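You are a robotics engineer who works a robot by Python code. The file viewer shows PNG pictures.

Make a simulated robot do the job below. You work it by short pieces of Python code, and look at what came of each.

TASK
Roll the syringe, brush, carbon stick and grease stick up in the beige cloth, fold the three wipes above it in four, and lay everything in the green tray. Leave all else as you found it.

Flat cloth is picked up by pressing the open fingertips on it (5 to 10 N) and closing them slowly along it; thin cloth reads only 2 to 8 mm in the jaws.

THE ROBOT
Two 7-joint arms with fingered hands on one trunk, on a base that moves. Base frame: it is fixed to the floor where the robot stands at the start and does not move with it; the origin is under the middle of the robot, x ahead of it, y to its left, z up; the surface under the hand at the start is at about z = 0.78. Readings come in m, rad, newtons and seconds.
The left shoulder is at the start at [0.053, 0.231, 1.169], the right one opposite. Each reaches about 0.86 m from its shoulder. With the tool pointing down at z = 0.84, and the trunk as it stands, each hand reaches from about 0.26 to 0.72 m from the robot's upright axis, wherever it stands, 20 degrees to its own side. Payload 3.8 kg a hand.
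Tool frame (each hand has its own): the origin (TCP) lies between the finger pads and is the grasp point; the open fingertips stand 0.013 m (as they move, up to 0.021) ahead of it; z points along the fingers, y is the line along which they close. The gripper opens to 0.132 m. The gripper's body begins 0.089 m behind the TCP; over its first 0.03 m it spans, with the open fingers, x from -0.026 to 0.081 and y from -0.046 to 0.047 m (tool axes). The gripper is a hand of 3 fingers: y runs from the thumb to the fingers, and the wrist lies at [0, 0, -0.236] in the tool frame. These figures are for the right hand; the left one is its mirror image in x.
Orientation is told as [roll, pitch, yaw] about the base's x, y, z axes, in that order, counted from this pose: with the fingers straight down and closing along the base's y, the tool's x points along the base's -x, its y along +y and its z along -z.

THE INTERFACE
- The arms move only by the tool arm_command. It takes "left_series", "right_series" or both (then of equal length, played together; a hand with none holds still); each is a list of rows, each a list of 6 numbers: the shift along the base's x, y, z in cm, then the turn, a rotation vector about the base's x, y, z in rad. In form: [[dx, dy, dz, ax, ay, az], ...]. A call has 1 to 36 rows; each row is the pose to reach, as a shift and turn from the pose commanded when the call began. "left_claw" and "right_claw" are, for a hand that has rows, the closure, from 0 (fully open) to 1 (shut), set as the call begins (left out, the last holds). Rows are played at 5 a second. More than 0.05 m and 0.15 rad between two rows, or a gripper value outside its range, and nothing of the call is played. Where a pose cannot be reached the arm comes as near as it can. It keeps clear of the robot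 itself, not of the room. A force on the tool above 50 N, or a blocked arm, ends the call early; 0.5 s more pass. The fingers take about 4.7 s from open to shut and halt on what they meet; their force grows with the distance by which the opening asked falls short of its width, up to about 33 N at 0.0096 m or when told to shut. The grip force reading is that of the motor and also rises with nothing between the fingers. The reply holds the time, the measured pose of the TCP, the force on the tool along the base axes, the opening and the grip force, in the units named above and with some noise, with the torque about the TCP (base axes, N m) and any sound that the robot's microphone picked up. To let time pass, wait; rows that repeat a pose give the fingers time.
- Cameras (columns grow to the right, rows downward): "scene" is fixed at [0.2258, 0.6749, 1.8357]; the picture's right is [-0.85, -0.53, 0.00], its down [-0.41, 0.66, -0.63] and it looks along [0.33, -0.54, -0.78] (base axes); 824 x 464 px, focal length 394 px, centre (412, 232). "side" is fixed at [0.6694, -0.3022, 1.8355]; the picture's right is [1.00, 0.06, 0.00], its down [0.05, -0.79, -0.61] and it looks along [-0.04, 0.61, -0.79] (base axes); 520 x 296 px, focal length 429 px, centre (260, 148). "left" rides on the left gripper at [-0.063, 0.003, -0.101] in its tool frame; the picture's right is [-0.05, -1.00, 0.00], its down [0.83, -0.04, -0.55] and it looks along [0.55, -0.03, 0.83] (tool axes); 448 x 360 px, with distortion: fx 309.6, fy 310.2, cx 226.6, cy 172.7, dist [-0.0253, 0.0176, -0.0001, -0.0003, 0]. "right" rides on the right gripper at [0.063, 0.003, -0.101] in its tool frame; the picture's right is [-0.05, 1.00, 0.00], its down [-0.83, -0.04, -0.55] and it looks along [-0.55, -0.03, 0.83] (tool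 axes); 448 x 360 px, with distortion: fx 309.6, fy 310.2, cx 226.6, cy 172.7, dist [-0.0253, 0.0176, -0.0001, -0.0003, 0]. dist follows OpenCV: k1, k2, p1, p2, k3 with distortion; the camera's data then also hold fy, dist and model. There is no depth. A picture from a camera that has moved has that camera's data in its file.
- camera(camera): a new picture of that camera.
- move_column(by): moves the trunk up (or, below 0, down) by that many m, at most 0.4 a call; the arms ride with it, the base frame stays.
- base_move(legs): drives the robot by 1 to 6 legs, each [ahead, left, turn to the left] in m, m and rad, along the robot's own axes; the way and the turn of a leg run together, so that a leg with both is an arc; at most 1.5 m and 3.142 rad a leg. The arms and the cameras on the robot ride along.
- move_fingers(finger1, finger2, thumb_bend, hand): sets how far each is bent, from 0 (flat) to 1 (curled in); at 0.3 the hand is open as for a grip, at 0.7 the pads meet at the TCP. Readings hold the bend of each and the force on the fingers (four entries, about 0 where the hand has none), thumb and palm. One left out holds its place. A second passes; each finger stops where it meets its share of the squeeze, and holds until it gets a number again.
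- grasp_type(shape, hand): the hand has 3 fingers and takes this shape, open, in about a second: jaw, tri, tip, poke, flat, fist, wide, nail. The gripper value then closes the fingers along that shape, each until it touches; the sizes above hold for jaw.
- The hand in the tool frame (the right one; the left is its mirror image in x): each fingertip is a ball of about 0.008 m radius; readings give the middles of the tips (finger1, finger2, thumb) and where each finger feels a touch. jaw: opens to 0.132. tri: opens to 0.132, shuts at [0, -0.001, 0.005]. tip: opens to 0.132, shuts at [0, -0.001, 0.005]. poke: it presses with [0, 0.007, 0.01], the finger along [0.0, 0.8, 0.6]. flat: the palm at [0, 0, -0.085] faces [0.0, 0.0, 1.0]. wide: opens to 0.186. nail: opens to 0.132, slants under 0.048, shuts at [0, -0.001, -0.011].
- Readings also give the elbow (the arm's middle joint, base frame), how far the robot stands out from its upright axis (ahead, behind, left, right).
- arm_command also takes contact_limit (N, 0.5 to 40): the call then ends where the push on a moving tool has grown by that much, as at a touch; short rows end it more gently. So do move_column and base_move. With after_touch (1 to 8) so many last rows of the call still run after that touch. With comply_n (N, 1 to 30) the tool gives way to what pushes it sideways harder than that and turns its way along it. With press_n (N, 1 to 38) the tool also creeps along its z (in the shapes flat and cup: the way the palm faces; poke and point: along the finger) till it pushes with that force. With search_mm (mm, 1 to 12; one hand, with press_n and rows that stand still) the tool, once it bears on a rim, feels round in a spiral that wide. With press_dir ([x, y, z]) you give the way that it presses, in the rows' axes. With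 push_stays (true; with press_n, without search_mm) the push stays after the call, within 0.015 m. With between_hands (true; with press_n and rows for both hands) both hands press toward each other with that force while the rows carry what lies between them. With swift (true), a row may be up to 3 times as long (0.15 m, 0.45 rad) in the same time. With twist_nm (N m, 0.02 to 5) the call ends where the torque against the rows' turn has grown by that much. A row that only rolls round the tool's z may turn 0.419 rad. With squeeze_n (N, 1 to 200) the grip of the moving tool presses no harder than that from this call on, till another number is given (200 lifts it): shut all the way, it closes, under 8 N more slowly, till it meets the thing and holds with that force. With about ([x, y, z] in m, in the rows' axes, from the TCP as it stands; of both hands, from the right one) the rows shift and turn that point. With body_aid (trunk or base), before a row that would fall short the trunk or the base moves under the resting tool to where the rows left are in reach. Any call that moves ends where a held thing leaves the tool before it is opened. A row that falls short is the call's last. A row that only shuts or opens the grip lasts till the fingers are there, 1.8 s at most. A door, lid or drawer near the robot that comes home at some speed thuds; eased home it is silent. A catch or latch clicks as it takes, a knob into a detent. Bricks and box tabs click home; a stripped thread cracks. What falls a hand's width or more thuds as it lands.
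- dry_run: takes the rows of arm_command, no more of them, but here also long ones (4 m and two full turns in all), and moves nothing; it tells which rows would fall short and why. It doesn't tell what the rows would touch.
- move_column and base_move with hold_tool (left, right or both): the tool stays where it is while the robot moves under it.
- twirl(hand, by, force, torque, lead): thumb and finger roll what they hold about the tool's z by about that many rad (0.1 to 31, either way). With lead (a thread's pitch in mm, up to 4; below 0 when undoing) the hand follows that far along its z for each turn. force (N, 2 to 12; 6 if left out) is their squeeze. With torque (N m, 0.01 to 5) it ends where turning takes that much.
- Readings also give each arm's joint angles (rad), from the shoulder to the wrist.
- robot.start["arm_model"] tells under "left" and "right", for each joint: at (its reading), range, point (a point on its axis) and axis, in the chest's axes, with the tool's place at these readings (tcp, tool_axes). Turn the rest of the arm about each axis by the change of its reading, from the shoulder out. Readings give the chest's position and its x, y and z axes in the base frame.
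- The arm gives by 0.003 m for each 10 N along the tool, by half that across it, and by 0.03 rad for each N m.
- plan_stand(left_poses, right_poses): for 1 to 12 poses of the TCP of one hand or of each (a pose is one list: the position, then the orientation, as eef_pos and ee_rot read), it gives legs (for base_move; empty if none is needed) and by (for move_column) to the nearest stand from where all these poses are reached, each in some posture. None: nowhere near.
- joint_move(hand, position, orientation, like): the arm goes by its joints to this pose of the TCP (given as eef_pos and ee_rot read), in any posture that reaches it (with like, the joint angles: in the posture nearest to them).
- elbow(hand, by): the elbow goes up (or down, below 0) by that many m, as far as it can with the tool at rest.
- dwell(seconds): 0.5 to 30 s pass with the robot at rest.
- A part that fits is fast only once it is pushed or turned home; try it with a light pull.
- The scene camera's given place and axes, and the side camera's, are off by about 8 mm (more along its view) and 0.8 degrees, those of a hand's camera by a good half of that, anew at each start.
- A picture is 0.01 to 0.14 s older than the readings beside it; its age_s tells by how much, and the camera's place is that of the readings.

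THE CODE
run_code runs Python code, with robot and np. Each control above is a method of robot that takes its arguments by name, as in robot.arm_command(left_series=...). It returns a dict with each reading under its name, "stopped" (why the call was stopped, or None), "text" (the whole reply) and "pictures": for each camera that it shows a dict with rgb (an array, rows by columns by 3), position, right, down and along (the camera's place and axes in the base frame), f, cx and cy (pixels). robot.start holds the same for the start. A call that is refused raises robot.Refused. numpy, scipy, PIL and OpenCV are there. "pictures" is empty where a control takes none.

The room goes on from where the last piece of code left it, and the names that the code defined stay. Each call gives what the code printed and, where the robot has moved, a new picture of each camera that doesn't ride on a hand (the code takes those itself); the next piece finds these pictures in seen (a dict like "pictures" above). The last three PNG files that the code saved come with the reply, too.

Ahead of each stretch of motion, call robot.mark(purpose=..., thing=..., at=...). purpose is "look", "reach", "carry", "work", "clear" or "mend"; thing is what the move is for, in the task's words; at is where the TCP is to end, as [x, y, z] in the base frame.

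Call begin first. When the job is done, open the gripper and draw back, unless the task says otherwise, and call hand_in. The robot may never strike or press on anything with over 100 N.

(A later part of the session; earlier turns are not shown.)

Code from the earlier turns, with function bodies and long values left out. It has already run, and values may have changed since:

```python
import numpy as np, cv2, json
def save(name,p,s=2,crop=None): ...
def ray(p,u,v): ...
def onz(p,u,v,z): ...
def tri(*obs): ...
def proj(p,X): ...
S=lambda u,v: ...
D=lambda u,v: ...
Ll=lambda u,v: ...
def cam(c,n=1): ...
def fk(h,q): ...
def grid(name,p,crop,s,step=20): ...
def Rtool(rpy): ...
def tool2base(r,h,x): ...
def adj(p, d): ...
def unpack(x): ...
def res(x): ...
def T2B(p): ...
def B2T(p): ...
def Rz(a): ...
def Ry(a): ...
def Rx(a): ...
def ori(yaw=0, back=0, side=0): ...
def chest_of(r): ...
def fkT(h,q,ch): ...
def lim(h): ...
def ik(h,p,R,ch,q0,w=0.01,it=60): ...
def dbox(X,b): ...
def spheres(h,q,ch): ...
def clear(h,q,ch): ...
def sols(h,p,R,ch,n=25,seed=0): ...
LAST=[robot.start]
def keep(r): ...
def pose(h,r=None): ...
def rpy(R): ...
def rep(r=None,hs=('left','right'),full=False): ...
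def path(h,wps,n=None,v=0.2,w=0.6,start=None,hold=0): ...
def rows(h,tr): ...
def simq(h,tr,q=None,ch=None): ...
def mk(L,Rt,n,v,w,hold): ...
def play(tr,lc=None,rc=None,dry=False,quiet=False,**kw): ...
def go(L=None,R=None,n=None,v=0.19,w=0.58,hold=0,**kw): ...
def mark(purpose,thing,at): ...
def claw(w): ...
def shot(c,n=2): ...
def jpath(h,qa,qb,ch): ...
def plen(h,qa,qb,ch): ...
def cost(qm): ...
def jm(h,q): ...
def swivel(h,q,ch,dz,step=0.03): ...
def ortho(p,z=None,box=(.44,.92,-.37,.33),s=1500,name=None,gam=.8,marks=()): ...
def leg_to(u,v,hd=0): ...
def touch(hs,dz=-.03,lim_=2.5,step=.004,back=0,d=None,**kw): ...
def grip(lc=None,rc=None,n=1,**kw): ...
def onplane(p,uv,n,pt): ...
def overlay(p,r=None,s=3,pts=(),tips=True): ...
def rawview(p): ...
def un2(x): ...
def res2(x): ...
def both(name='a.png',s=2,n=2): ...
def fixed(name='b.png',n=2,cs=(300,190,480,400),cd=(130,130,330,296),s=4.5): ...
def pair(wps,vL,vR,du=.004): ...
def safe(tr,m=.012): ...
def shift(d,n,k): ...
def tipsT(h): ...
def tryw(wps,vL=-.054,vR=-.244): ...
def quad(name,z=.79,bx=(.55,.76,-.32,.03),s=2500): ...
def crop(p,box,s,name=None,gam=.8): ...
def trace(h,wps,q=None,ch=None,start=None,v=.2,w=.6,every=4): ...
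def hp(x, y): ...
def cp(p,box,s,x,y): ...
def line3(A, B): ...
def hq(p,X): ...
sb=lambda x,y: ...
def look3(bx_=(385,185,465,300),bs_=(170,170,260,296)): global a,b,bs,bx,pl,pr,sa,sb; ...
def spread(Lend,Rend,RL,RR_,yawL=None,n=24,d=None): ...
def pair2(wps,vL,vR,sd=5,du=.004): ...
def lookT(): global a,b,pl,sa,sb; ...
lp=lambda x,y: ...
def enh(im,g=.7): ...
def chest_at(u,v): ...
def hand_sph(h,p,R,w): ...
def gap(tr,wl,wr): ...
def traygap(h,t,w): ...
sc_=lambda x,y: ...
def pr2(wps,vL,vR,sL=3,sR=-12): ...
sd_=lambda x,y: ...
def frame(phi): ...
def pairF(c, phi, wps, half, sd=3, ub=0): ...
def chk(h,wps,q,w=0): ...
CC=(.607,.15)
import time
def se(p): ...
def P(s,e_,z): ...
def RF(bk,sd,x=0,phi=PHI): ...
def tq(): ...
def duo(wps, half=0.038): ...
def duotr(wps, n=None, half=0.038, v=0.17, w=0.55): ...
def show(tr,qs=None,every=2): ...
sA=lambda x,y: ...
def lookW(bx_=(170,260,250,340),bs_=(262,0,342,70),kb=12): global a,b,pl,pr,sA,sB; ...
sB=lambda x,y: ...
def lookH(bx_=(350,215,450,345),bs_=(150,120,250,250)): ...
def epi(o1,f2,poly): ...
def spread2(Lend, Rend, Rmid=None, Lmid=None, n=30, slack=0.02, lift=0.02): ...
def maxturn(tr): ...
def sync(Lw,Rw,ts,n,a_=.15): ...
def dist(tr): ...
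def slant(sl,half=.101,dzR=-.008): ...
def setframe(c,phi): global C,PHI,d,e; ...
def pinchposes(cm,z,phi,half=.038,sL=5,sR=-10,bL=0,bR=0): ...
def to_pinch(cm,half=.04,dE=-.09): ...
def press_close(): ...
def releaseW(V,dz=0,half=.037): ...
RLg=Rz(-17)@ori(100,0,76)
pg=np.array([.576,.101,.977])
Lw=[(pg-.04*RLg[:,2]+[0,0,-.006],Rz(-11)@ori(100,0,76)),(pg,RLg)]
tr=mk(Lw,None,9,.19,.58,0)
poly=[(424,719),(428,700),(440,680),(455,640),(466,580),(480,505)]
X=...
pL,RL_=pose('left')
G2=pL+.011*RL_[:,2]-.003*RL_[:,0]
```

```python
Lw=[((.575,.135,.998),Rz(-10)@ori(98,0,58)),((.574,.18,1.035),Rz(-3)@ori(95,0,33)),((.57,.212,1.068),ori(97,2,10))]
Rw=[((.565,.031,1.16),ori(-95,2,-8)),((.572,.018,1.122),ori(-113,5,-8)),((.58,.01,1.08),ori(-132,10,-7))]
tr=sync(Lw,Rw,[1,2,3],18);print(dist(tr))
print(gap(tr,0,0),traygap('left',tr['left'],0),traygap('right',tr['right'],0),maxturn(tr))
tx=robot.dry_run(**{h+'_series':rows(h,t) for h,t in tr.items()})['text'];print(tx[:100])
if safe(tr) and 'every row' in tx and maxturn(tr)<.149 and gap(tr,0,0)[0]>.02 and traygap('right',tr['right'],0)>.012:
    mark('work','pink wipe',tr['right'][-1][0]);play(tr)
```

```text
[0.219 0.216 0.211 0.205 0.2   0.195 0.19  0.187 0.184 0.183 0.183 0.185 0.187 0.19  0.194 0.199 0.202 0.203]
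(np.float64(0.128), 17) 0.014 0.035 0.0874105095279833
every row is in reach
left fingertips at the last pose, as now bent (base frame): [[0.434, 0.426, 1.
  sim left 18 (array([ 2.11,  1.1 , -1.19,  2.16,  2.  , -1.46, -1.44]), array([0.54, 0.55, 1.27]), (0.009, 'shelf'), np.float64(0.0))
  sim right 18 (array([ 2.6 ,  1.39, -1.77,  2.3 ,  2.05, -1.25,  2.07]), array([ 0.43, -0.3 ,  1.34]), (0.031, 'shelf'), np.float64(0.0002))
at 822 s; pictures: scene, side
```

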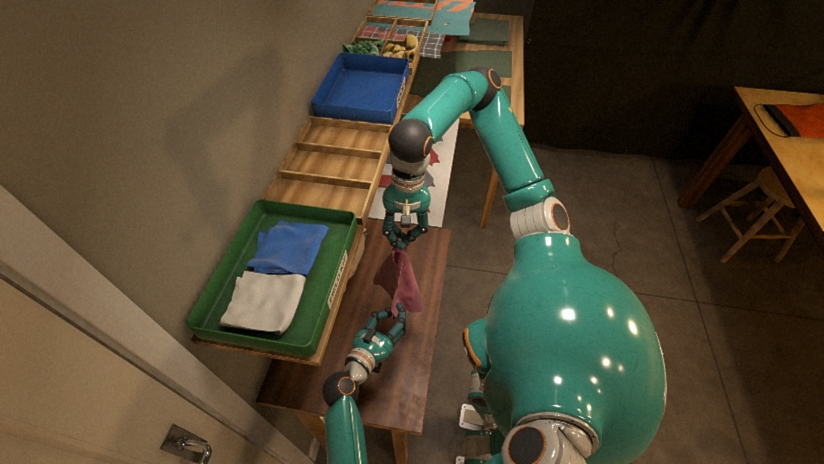

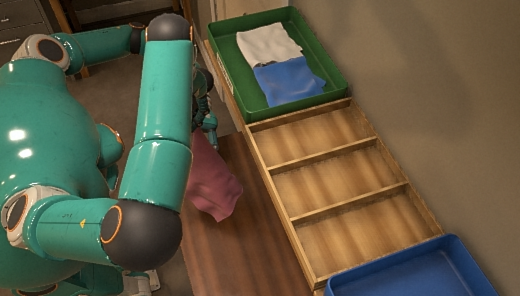

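```python
lookH((350,245,460,385),(150,110,260,250))
```

```text
at 822 s; pictures: h.png, a.png
```

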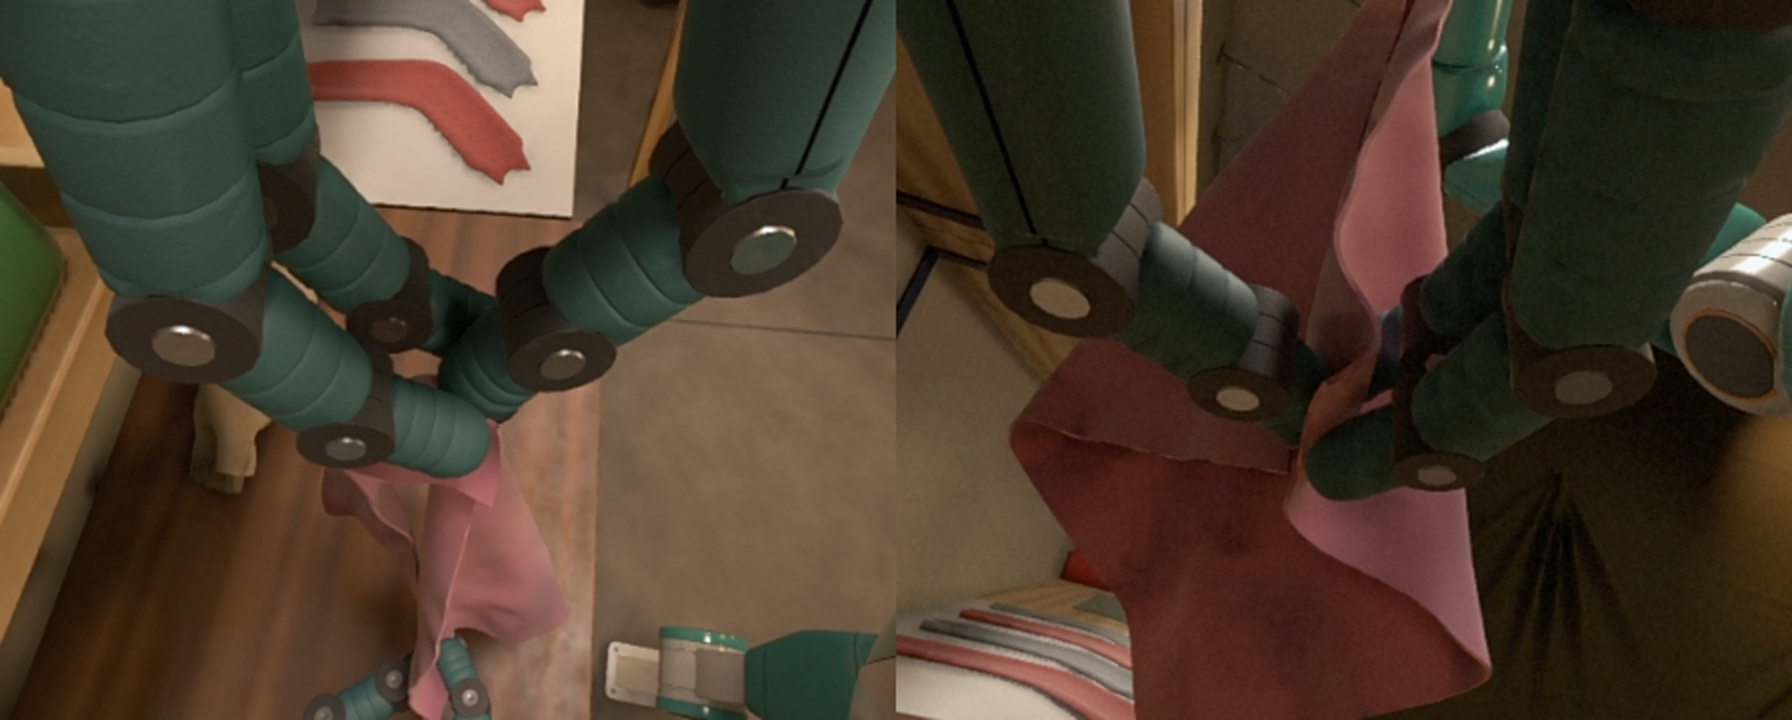

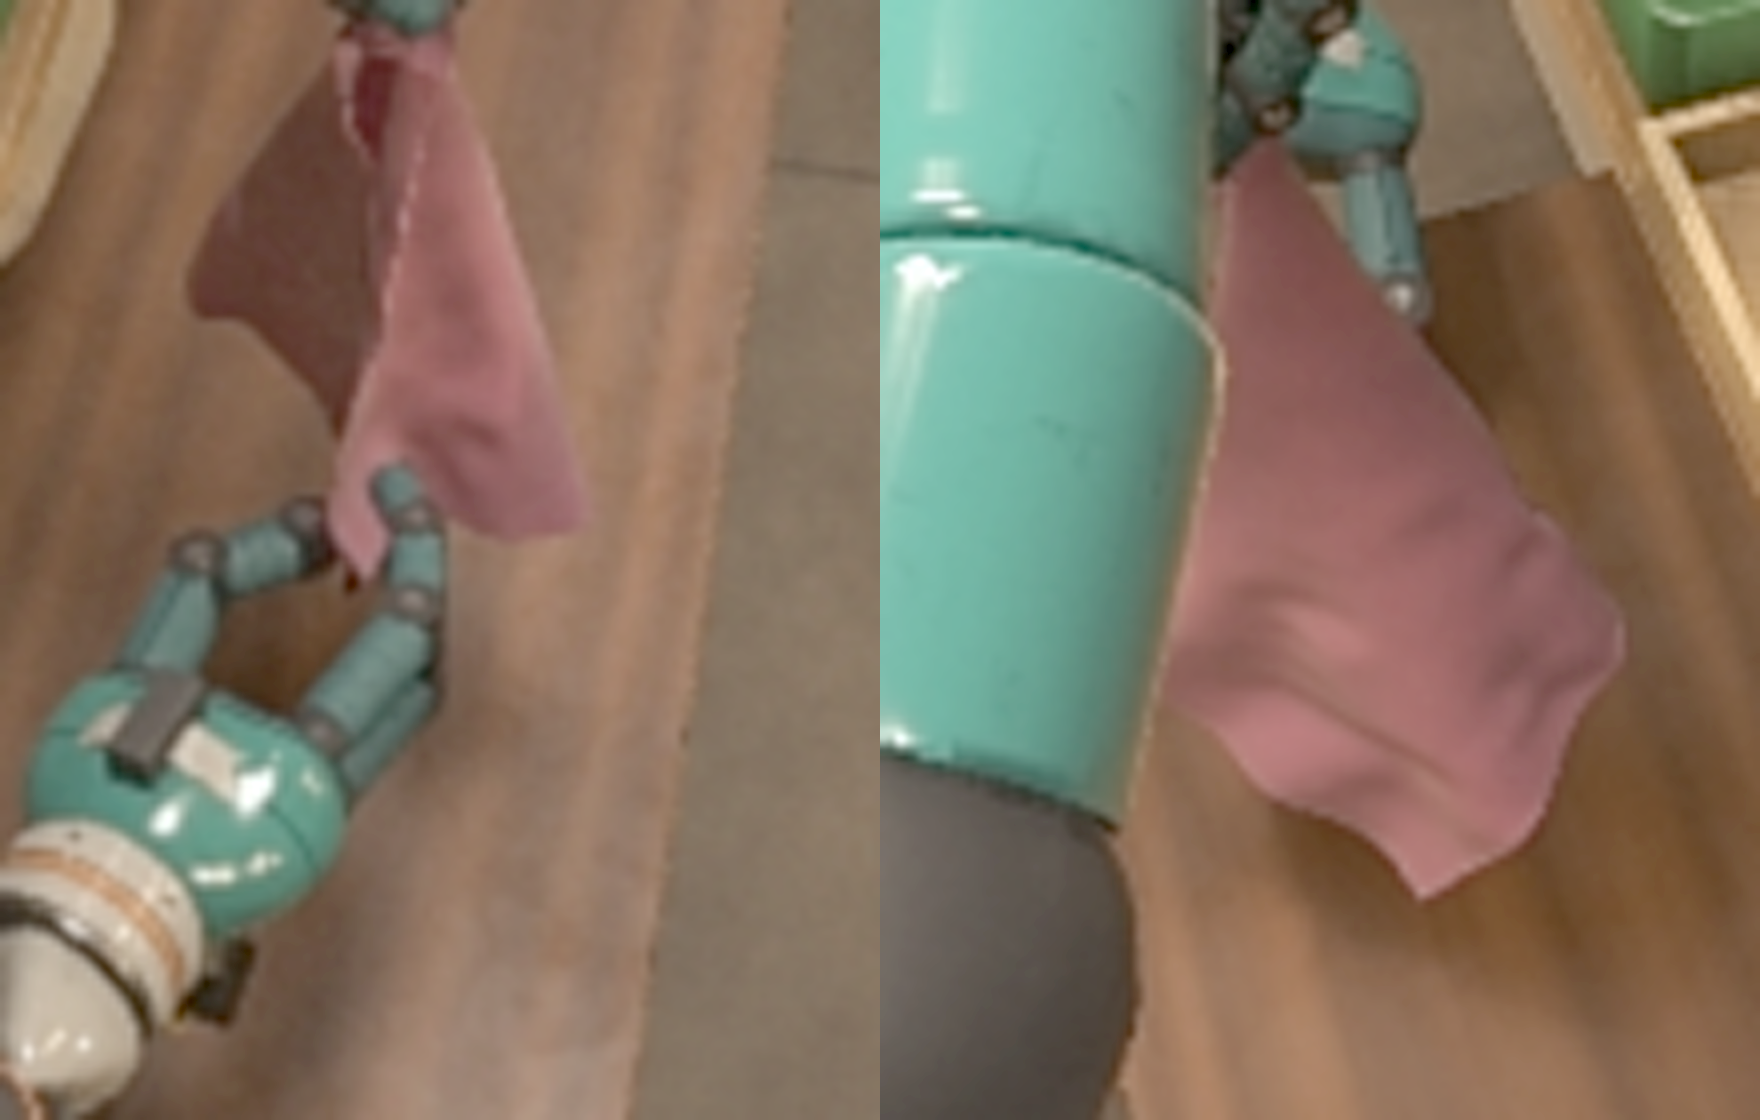

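```python
Lw=[((.572,.135,.998),Rz(-3)@ori(98,0,60)),((.572,.18,1.035),Rz(1)@ori(95,0,34)),((.57,.212,1.068),ori(97,2,10))]
tr=sync(Lw,Rw,[1.15,2.1,3],19)
print(gap(tr,0,0),traygap('left',tr['left'],0),traygap('right',tr['right'],0),maxturn(tr))
tx=robot.dry_run(**{h+'_series':rows(h,t) for h,t in tr.items()})['text'];print(tx[:30])
if safe(tr) and 'every row' in tx and maxturn(tr)<.149:
    mark('work','pink wipe',tr['right'][-1][0]);play(tr)
    shot('scene',3);time.sleep(1);lookH((350,245,460,385),(150,110,260,250))
```

```text
(np.float64(0.128), 18) 0.037 0.035 0.08925839859956171
every row is in reach
left fin
  sim left 19 (array([ 2.13,  1.11, -1.21,  2.16,  2.  , -1.44, -1.45]), array([0.53, 0.55, 1.27]), (0.032, 'shelf'), np.float64(0.0))
  sim right 19 (array([ 2.6 ,  1.39, -1.77,  2.3 ,  2.05, -1.25,  2.07]), array([ 0.43, -0.3 ,  1.34]), (0.031, 'shelf'), np.float64(0.0002))
t 826.1 stopped None 
  left [0.5698 0.2114 1.0672] z [ 0.04 -0.17 -0.98] y [-0.99 -0.12 -0.02] F [-0.5 -0.4 -0.4] w 0.0 gf 20.2 ff [0.1, 0.0, 0.0, 0.1, 0.0, 0.0] 
     q [ 2.12  1.1  -1.21  2.16  2.   -1.44 -1.45] elb [0.54 0.55 1.27] (0.046, 'shelf')
  right [0.5796 0.0099 1.0802] z [ 0.18  0.12 -0.98] y [ 0.73 -0.68  0.05] F [ 0.7 -0.2 -0.5] w 0.0 gf 19.9 ff [0.0, 0.1, 0.1, 0.0, 0.0, 0.0] 
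     q [ 2.61  1.4  -1.78  2.3   2.05 -1.24  2.06] elb [ 0.43 -0.3   1.34] (0.032, 'shelf')
  >> left joints allow a turn about the tool's z of: [1.571, -4.887] | right joints allow a turn about the tool's z of: [1.047, -5.236]
at 838 s; pictures: scene, side, h.png, a.png
```

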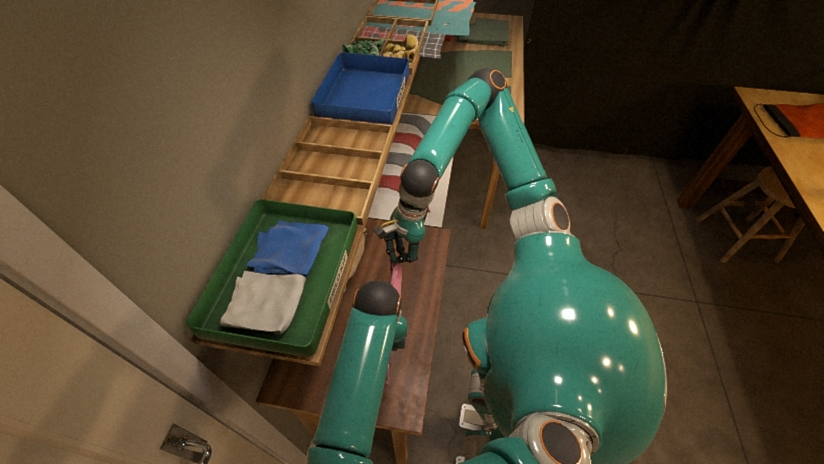

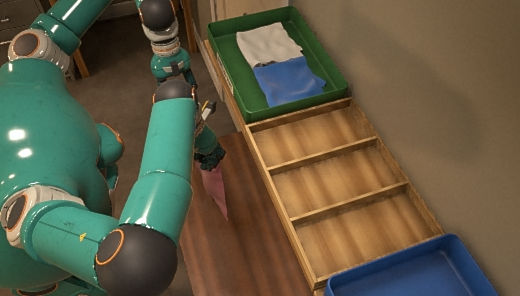

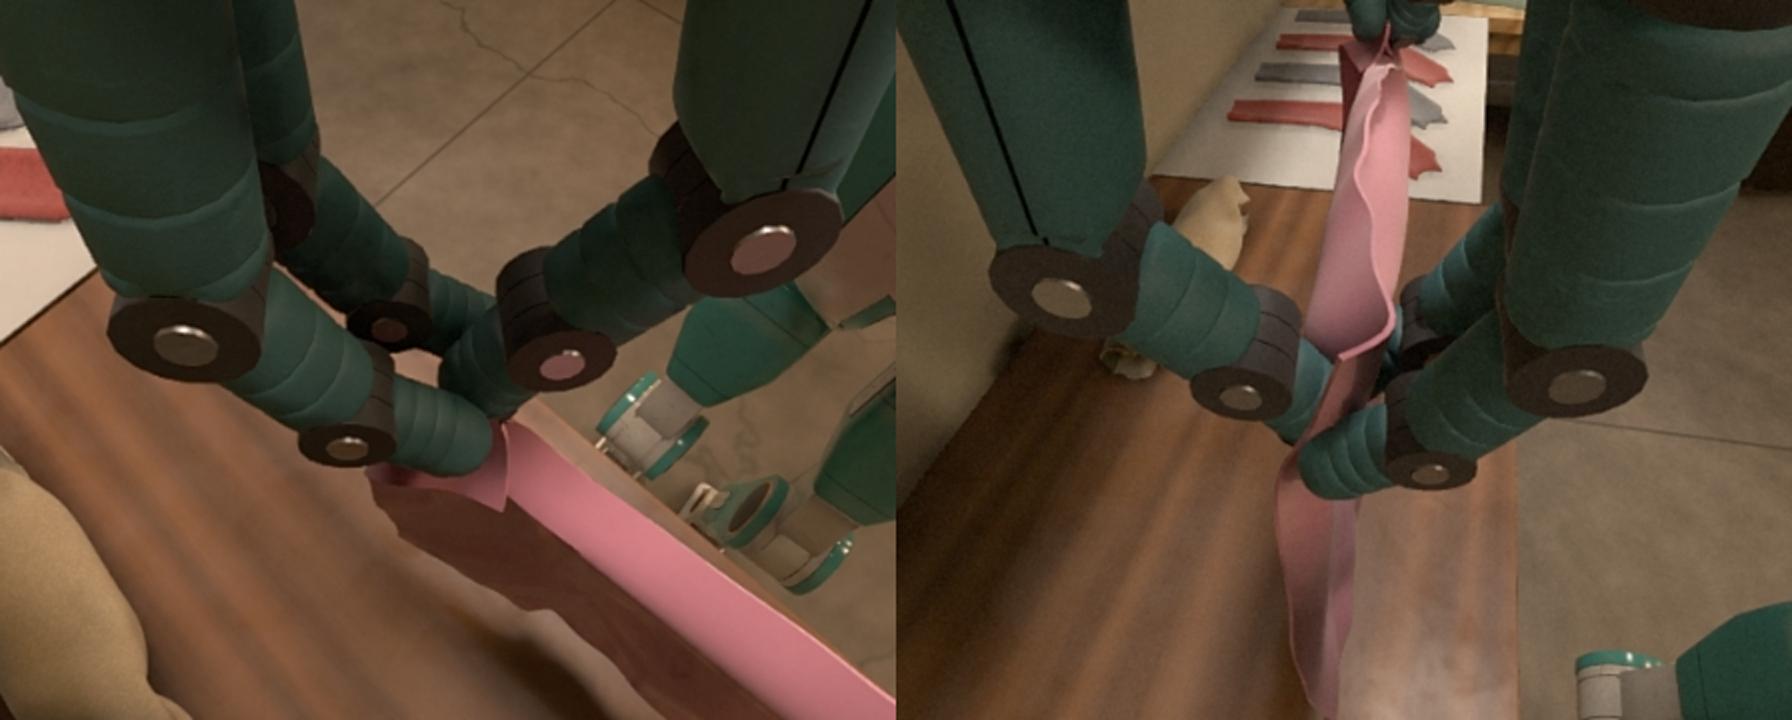

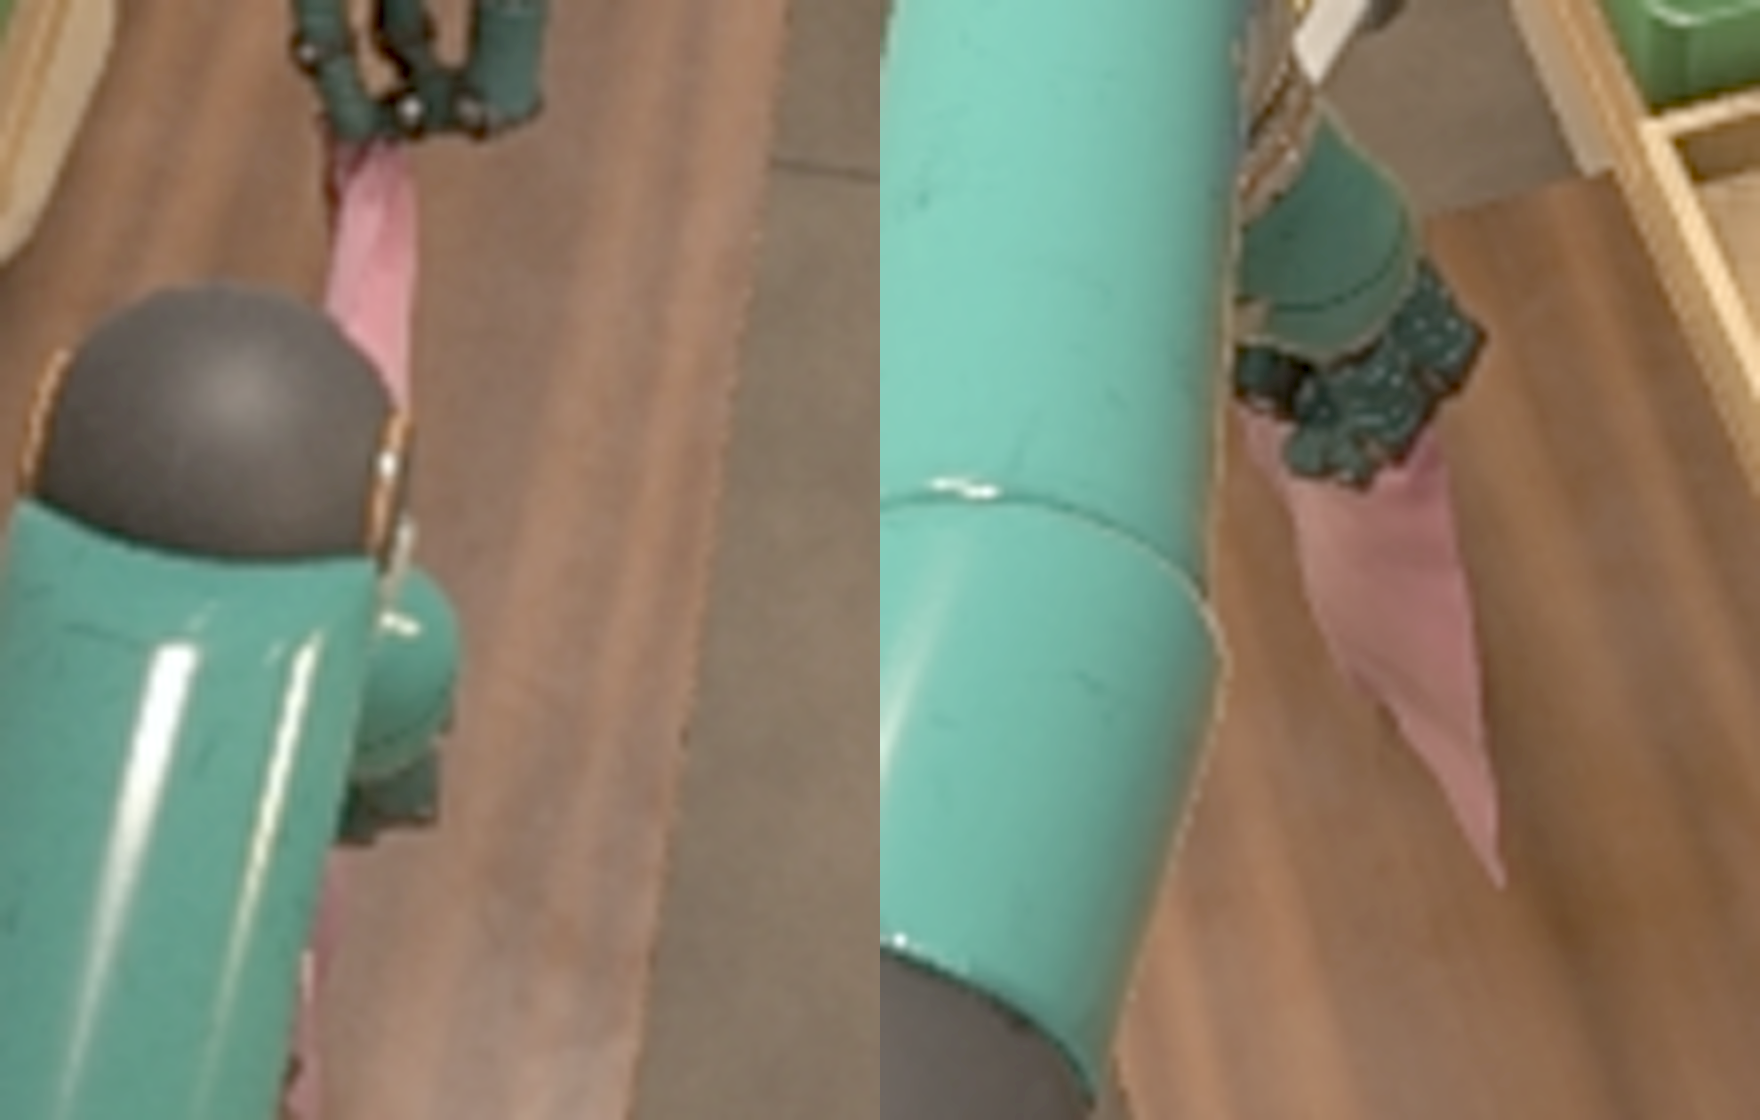

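```python
print('B',tri(hp(398,530),sB(1502,887)),tri(hp(372,480),sB(1502,887)),'A tip',tri(hp(502,512),hp(1385,65)),tri(hp(502,512),hp(1390,25)))
for xy in[(530,610),(640,700)]: print(onz(*hp(*xy),.835).round(3))
print('L bottom',onz(*hp(1312,712),.84).round(3))
setframe(CC,30)
def RG(bk,sd,x=0,phi=30,yaw=-155): return Ry(-x)@Rz(phi)@ori(yaw,bk,sd)
half=.104
S1=[(-.072,1.065,12,14),(-.066,1.03,14,13),(-.028,.992,18,10),(.008,.953,22,9),(.047,.912,26,8)]
Lw=[((.535,.212,1.07),Rz(18)@ori(90,7,5))]+[(P(s,half+.006,z),RF(bk,3,phi=30)) for s,z,bk,x in S1]
Rw=[((.586,.012,1.078),ori(-130,18,-6))]+[(P(s,-half+.006,z+.008),RG(bk,-3,x)) for s,z,bk,x in S1]
tr=sync(Lw,Rw,[1,2,2.9,3.9,4.9,5.9],28);print(dist(tr),maxturn(tr),traygap('right',tr['right'],0),gap(tr,0,0))
ch=chest_of(LAST[0]);qn={h:np.array(LAST[0][h+'_joint angles']) for h in tr}
for dl,dr in((0,0),(-.06,-.1)):
    qs={'left':swivel('left',qn['left'],ch,dl) if dl else qn['left'],'right':swivel('right',qn['right'],ch,dr) if dr else qn['right']}
    o=show(tr,qs,every=0);print({h:(q.round(2).tolist(),fkT(h,q,ch)[2][3].round(2).tolist()) for h,q in o.items()})
print(robot.dry_run(**{h+'_series':rows(h,t) for h,t in tr.items()})['text'][:200])
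```

```text
B (array([ 0.6051, -0.0158,  0.8384]), [0.0003589798886517574, 0.0003589798886517358]) (array([ 0.599 , -0.0371,  0.8795]), [0.0013966531279693225, 0.0013966531279693023]) A tip (array([0.5873, 0.0312, 1.0638]), [0.004039355548666475, 0.004039355548666392]) (array([0.5877, 0.0318, 1.0786]), [0.0057958682248046905, 0.005795868224804442])
[0.586 0.065 0.835]
[0.58  0.135 0.835]
L bottom [0.584 0.212 0.84 ]
[0.202 0.203 0.203 0.204 0.205 0.206 0.207 0.207 0.208 0.208 0.208 0.208 0.208 0.208 0.208 0.208 0.208 0.208 0.208 0.208 0.208 0.208 0.208 0.208 0.208 0.208
 0.208 0.208] 0.06208726607184478 0.021 (np.float64(0.115), 10)
left worst (0.047, 'shelf')
right worst (0.014, 'shelf')
{'left': ([2.12, 0.87, -1.73, 2.43, 1.26, -1.48, -0.56], [0.57, 0.49, 1.25]), 'right': ([2.17, 1.04, -1.91, 2.23, 0.99, -0.85, 2.54], [0.54, -0.23, 1.27])}
left worst (0.047, 'shelf')
right worst (0.014, 'shelf')
{'left': ([1.88, 0.88, -1.49, 2.43, 1.22, -1.69, -0.63], [0.58, 0.51, 1.19]), 'right': ([1.58, 1.04, -1.21, 2.23, 0.98, -1.26, 2.23], [0.54, -0.27, 1.13])}
every row is in reach
left fingertips at the last pose, as now bent (base frame): [[0.432, 0.488, 0.906], [0.45, 0.471, 0.906], [0.444, 0.484, 0.911]]
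right fingertips at the last pose, as now bent (b
at 842 s; pictures: scene, side
```

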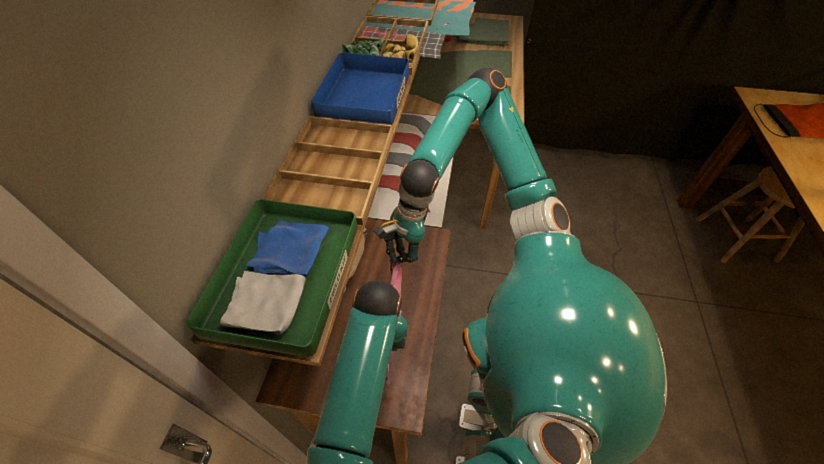

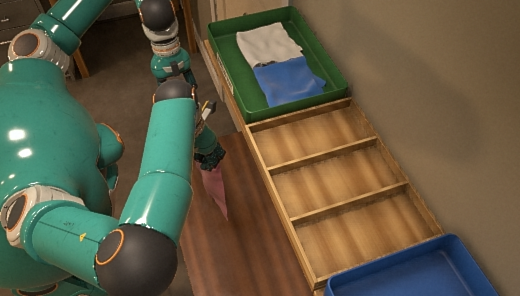

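```python
S1=[(-.072,1.06,12,17),(-.066,1.025,14,18),(-.028,.987,18,17),(.008,.948,22,15),(.047,.908,26,12)]
Lw=[((.535,.212,1.068),Rz(18)@ori(90,7,5))]+[(P(s,half+.006,z),RF(bk,3,phi=30)) for s,z,bk,x in S1]
Rw=[((.586,.012,1.079),ori(-130,20,-6))]+[(P(s,-half+.006,z+.013),RG(bk,-3,x)) for s,z,bk,x in S1]
tr=sync(Lw,Rw,[1,2,2.9,3.9,4.9,5.9],28);print(traygap('right',tr['right'],0))
tx=robot.dry_run(**{h+'_series':rows(h,t) for h,t in tr.items()})['text'];print(tx[:150])
if safe(tr,.018) and 'every row' in tx:
    mark('work','pink wipe',Rw[-1][0])
    rep(keep(robot.elbow(hand='left',by=-.07)),('left',))
    tr=sync(Lw,Rw,[1,2,2.9,3.9,4.9,5.9],28)
    if safe(tr): play(tr);lookH((335,270,445,410),(150,120,280,260))
```

```text
0.034
right hand would fall short: row 14, 15, 16 (row 14: joint 1, 4 at its end (1 is at the shoulder); short by 0.011 m and 0.017 rad; another posture of 
  sim left 28 (array([ 2.11,  0.87, -1.74,  2.43,  1.25, -1.48, -0.55]), array([0.57, 0.49, 1.25]), (0.051, 'shelf'), np.float64(0.0002))
  sim right 28 (array([ 2.48,  0.87, -2.31,  2.27,  0.71, -0.65,  2.98]), array([ 0.53, -0.17,  1.34]), (0.027, 'shelf'), np.float64(0.0828))
at 846 s; pictures: scene, side
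```

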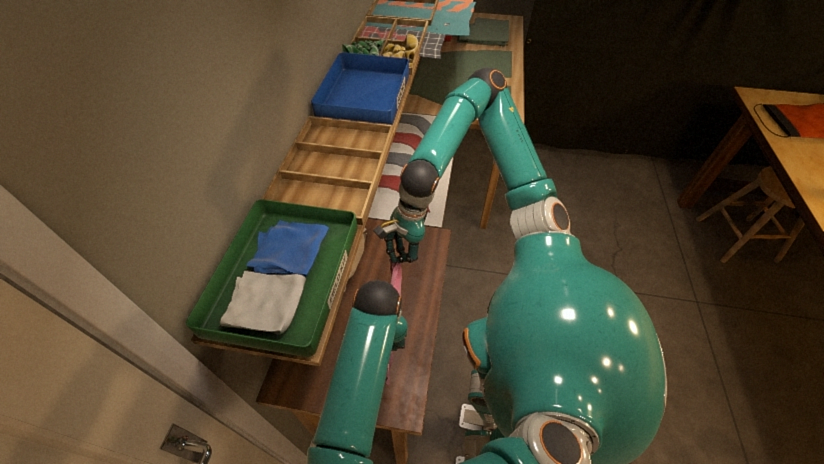

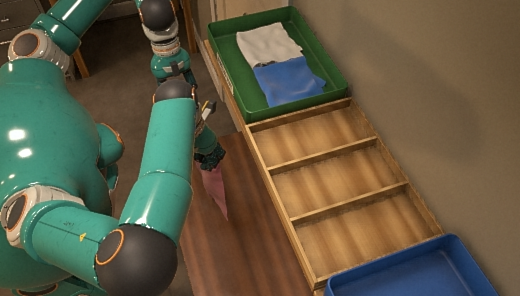

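```python
def RG(bk,sd,x=0,phi=30,yaw=-132): return Ry(-x)@Rz(phi)@ori(yaw,bk,sd)
S1=[(-.072,1.06,12,12),(-.066,1.025,14,11),(-.028,.987,18,11),(.008,.948,22,11),(.047,.908,26,11)]
Lw=[((.535,.212,1.068),Rz(18)@ori(90,7,5))]+[(P(s,half+.006,z),RF(bk,3,phi=30)) for s,z,bk,x in S1]
Rw=[((.586,.012,1.079),ori(-115,16,-6))]+[(P(s,-half+.006,z+.013),RG(bk,-3,x)) for s,z,bk,x in S1]
tr=sync(Lw,Rw,[1,2,2.9,3.9,4.9,5.9],28);print(traygap('right',tr['right'],0),gap(tr,0,0))
tx=robot.dry_run(**{h+'_series':rows(h,t) for h,t in tr.items()})['text'];print(tx[:150])
if safe(tr,.018) and 'every row' in tx:
    mark('work','pink wipe',Rw[-1][0])
    rep(keep(robot.elbow(hand='left',by=-.07)),('left',))
    tr=sync(Lw,Rw,[1,2,2.9,3.9,4.9,5.9],28)
    if safe(tr): play(tr);lookH((335,270,445,410),(150,120,280,260))
```

```text
0.028 (np.float64(0.095), 10)
every row is in reach
left fingertips at the last pose, as now bent (base frame): [[0.432, 0.488, 0.902], [0.45, 0.471, 0.902], [0.444, 0.484, 0.907]]
  sim left 28 (array([ 2.11,  0.87, -1.74,  2.43,  1.25, -1.48, -0.55]), array([0.57, 0.49, 1.25]), (0.051, 'shelf'), np.float64(0.0002))
  sim right 28 (array([ 2.13,  1.05, -1.88,  2.27,  0.89, -0.9 ,  2.19]), array([ 0.55, -0.23,  1.26]), (0.034, 'shelf'), np.float64(0.0002))
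t 851.6 stopped None 
  left [0.5701 0.2115 1.0673] z [ 0.04 -0.17 -0.98] y [-0.99 -0.12 -0.02] F [-0.1 -0.3 -0.1] w 0.0 gf 20.5 ff [0.0, 0.0, 0.0, 0.1, 0.1, 0.0] 
     q [ 1.86  0.98 -0.88  2.16  1.89 -1.68 -1.36] elb [0.56 0.54 1.21] (0.046, 'shelf')
  sim left 28 (array([ 1.84,  0.88, -1.46,  2.43,  1.2 , -1.72, -0.64]), array([0.58, 0.51, 1.18]), (0.051, 'shelf'), np.float64(0.0002))
  sim right 28 (array([ 2.13,  1.05, -1.88,  2.27,  0.9 , -0.9 ,  2.19]), array([ 0.55, -0.23,  1.26]), (0.035, 'shelf'), np.float64(0.0002))
t 858.0 stopped None 
  left [0.5932 0.2693 0.9082] z [ 0.4   0.18 -0.9 ] y [-0.76 -0.48 -0.43] F [ 0.2 -1.   0.3] w 0.0 gf 19.8 ff [0.0, 0.1, 0.0, 0.0, 0.1, 0.0] 
     q [ 1.83  0.88 -1.44  2.43  1.2  -1.73 -0.64] elb [0.58 0.51 1.17] (0.079, 'shelf')
  right [0.697  0.089  0.9208] z [ 0.52  0.26 -0.81] y [ 0.85 -0.26  0.46] F [-0.3  1.4 -1.9] w 0.0 gf 19.8 ff [0.1, 0.1, 0.1, 0.1, 0.0, 0.0] 
     q [ 2.13  1.05 -1.88  2.27  0.9  -0.91  2.19] elb [ 0.54 -0.23  1.25] (0.038, 'shelf')
  >> left joints allow a turn about the tool's z of: [2.443, -3.665] | right joints allow a turn about the tool's z of: [1.92, -5.934]
at 858 s; pictures: scene, side, h.png, a.png
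```

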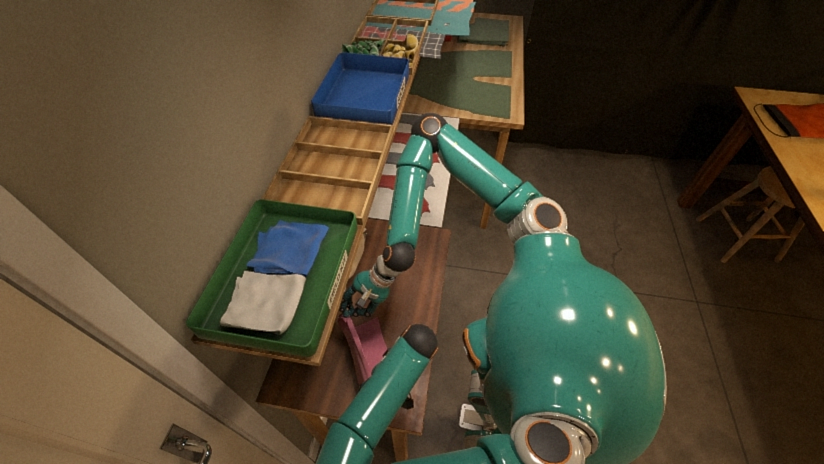

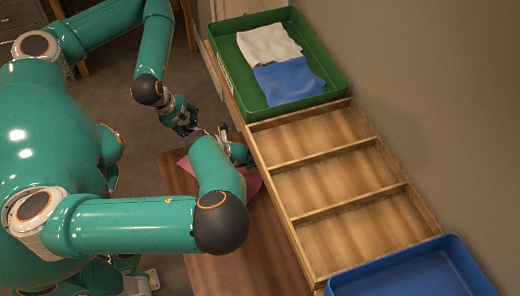

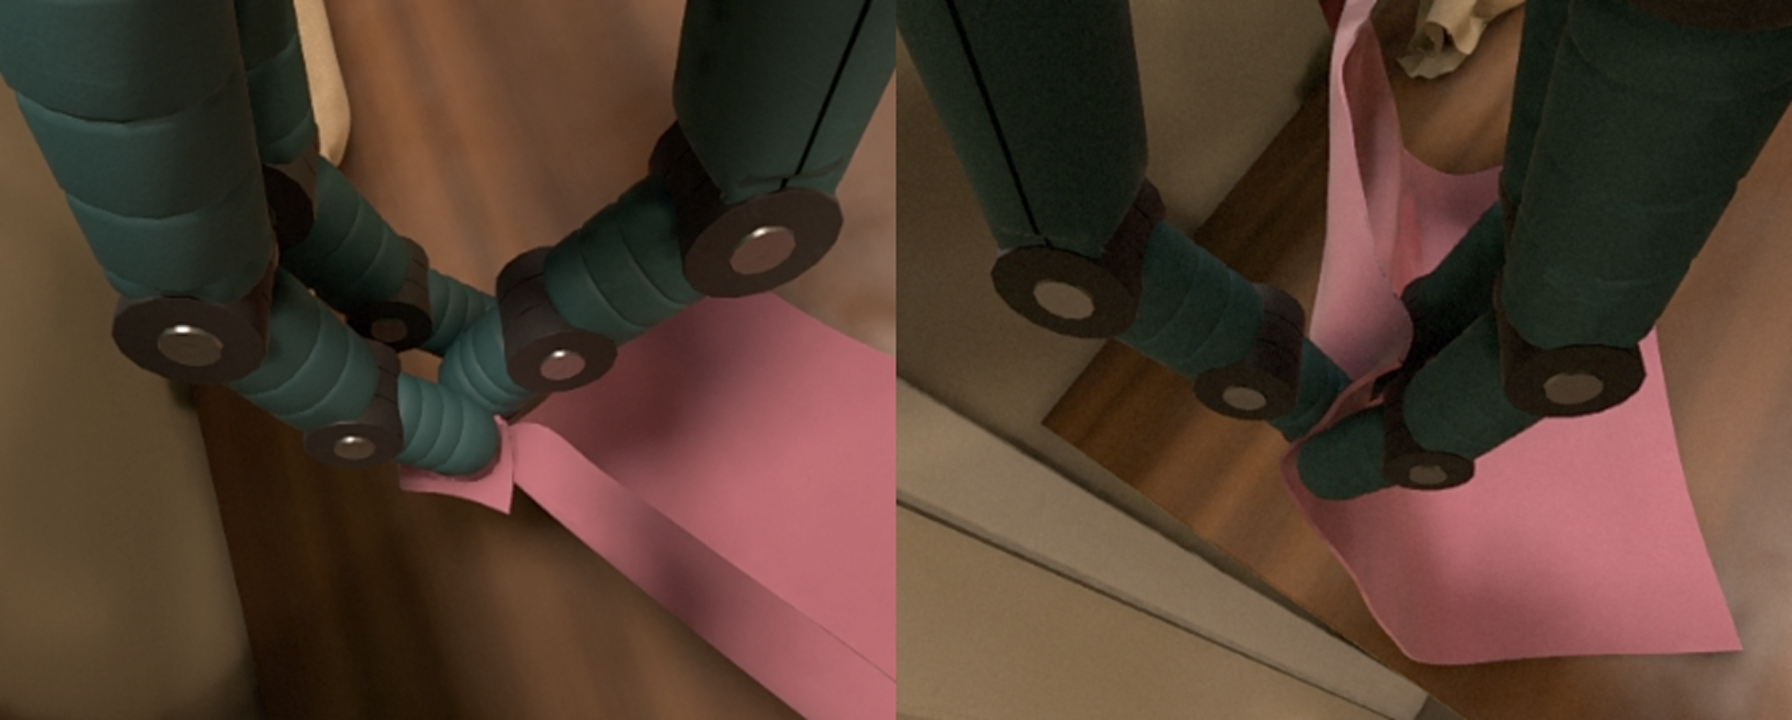

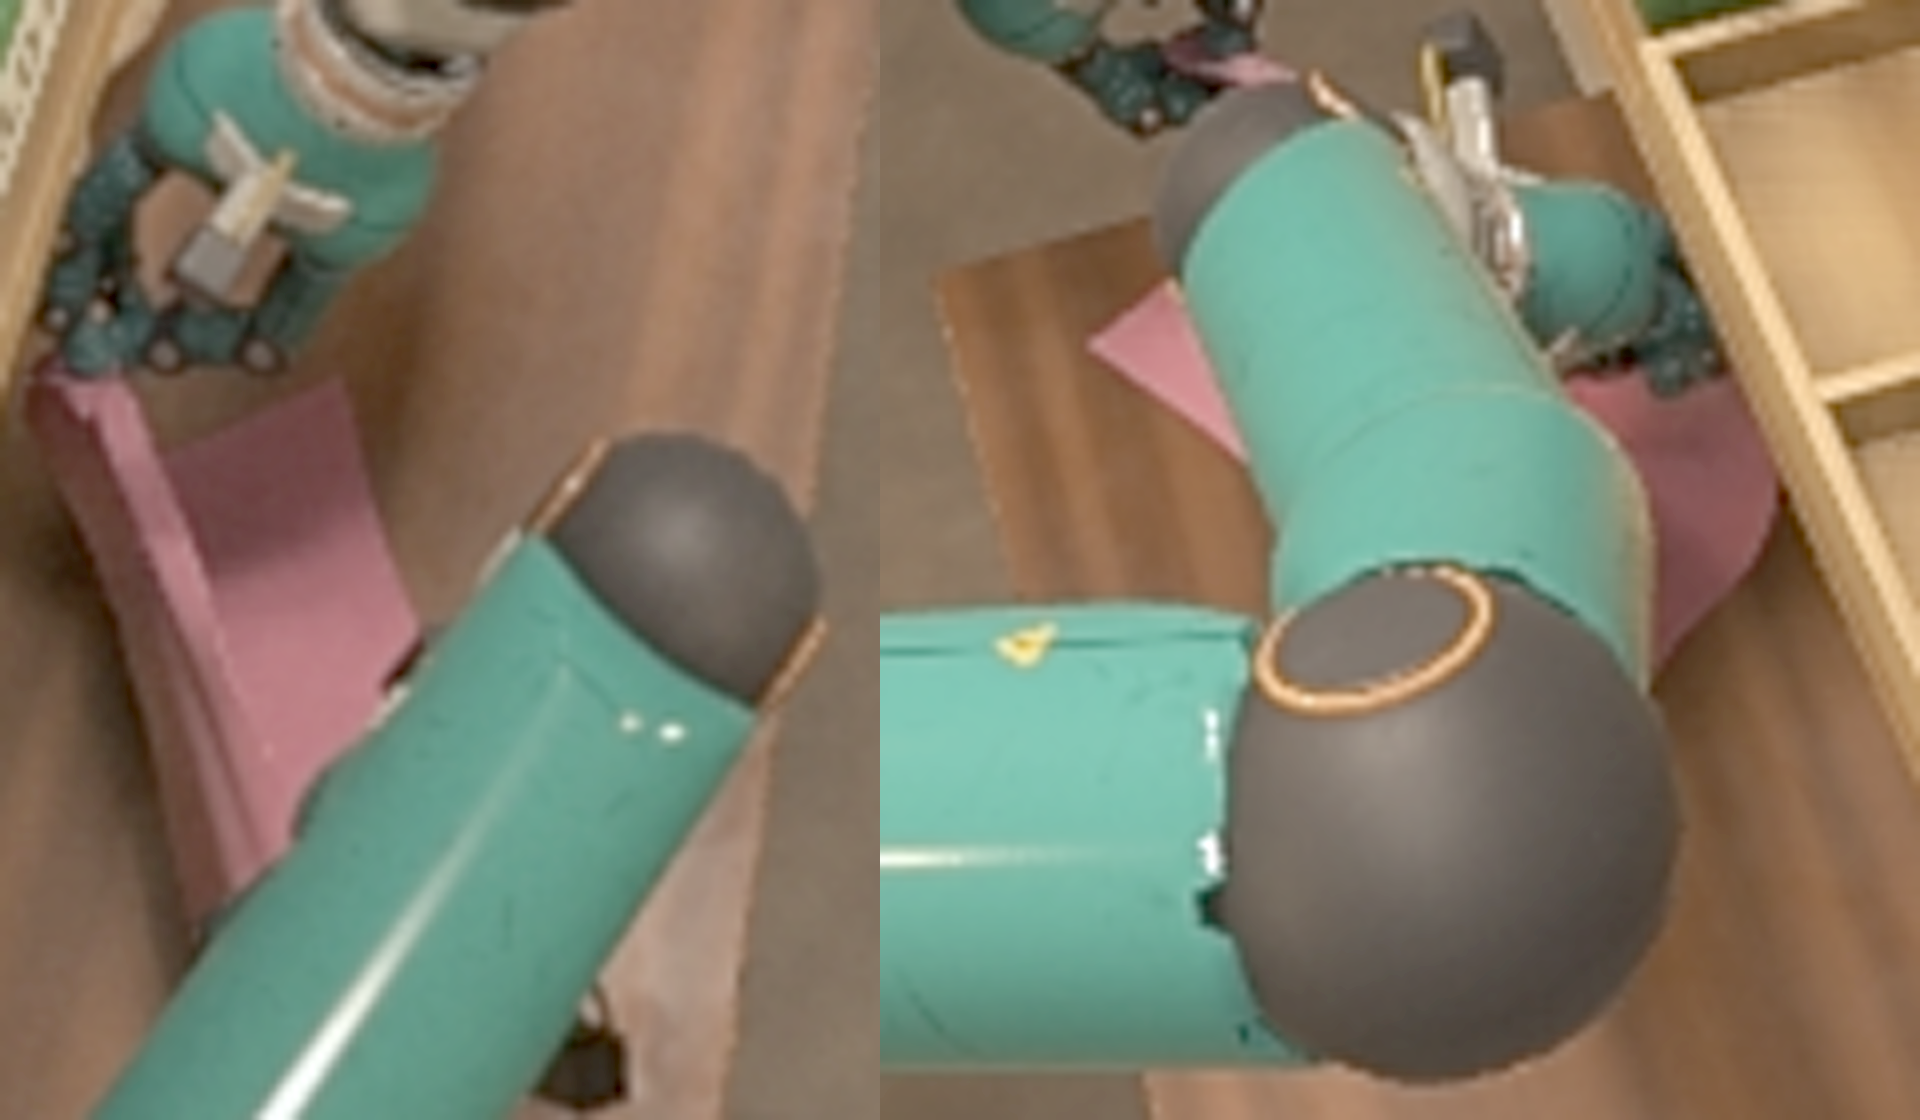

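```python
for n_,o in [('L hp',hp(1742,650)),('L sB',sB(1087,345)),('R sA',sA(342,378)),('edge sA',sA(418,625)),('edge hp',hp(1657,330)),('edge rc',hp(895,355)),('edge rc',hp(775,293)),('L fold',hp(1415,660)),('R side',sB(1657,668)),('R side',sB(1745,570)),('R side sA',sA(168,455))]:
    p=onz(*o,.785);print(n_,p.round(4),se(p))
print(se(pose('left')[0]),se(pose('right')[0]))
X=tri(hp(510,512),sA(85,415));print('A tip',X,se(X[0]));X=tri(hp(400,490),sA(25,400));print('curl',X,se(X[0]))
print([ (se(t),t[2].round(3)) for t in tipsT('right')])
```

```text
L hp [0.5229 0.2517 0.785 ] [-0.022   0.1302]
L sB [0.5215 0.251  0.785 ] [-0.0235  0.1302]
R sA [0.6459 0.0286 0.785 ] [-0.027  -0.1246]
edge sA [0.5993 0.1154 0.785 ] [-0.024  -0.0261]
edge hp [0.5807 0.1505 0.785 ] [-0.0225  0.0136]
edge rc [0.6013 0.1064 0.785 ] [-0.0267 -0.0349]
edge rc [0.6238 0.0712 0.785 ] [-0.0248 -0.0766]
L fold [0.6053 0.3017 0.785 ] [0.0743 0.1322]
R side [0.6779 0.0461 0.785 ] [ 0.0094 -0.1255]
R side [0.7207 0.0735 0.785 ] [ 0.0603 -0.1231]
R side sA [0.7006 0.0688 0.785 ] [ 0.0405 -0.1172]
[0.0477 0.1102] [ 0.0474 -0.0978]
A tip (array([0.7016, 0.1155, 0.9104]), [0.00018652357868198988, 0.00018652357868212312]) [ 0.0647 -0.0771]
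curl (array([0.7298, 0.1029, 0.8931]), [0.0037035272985502816, 0.003703527298550099]) [ 0.0828 -0.1022]
[(array([ 0.0579, -0.0904]), np.float64(0.924)), (array([ 0.0399, -0.1039]), np.float64(0.912)), (array([ 0.0465, -0.0955]), np.float64(0.917))]
at 858 s; pictures: none, as the robot has not moved
```

```python
Lw=[(P(.066,.111,.893),RF(26,3,phi=30)),(P(.045,.111,.868),RF(24,3,phi=30)),(P(.02,.111,.835),RF(22,3,phi=30)),(P(0,.111,.807),RF(20,3,phi=30))]
Rw=[(P(.06,-.096,.907),RG(26,-3,11)),(P(.036,-.095,.875),RG(23,-3,6)),(P(.004,-.094,.838),RG(17,-3,3)),(P(-.023,-.094,.808),RG(11,-3,1))]
tr=sync(Lw,Rw,[.8,1.8,2.9,4],15);print(dist(tr),traygap('right',tr['right'],0))
if safe(tr):
    mark('work','pink wipe',Rw[-1][0]);play(tr);lookH((325,280,435,410),(150,120,280,250))
```

```text
[0.208 0.208 0.208 0.208 0.207 0.207 0.206 0.206 0.206 0.206 0.206 0.206 0.206 0.206 0.206] 0.041
  sim left 15 (array([ 1.63,  0.73, -1.6 ,  2.38,  0.96, -1.66, -0.55]), array([0.59, 0.49, 1.09]), (0.076, 'shelf'), np.float64(0.0002))
  sim right 15 (array([ 2.03,  0.94, -2.01,  2.13,  1.27, -0.8 ,  1.93]), array([ 0.57, -0.21,  1.22]), (0.026, 'shelf'), np.float64(0.0001))
t 861.4 stopped None 
  left [0.5512 0.2454 0.8066] z [ 0.33  0.13 -0.94] y [-0.8  -0.48 -0.35] F [-0.4 -0.1  0.1] w 0.0 gf 20.2 ff [0.1, 0.0, 0.0, 0.1, 0.0, 0.0] 
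     q [ 1.62  0.72 -1.6   2.38  0.95 -1.67 -0.55] elb [0.59 0.48 1.09] (0.08, 'table')
  right [0.6342 0.0565 0.8084] z [ 0.16  0.14 -0.98] y [ 0.97 -0.22  0.13] F [ 0.5  0.1 -0.3] w 0.0 gf 20.3 ff [0.0, 0.0, 0.0, 0.0, 0.0, 0.1] 
     q [ 2.02  0.94 -2.01  2.13  1.26 -0.8   1.93] elb [ 0.57 -0.21  1.22] (0.026, 'shelf')
  >> left joints allow a turn about the tool's z of: [3.491, -3.84] | right joints allow a turn about the tool's z of: [1.222, -5.236]
at 862 s; pictures: scene, side, h.png, a.png
```

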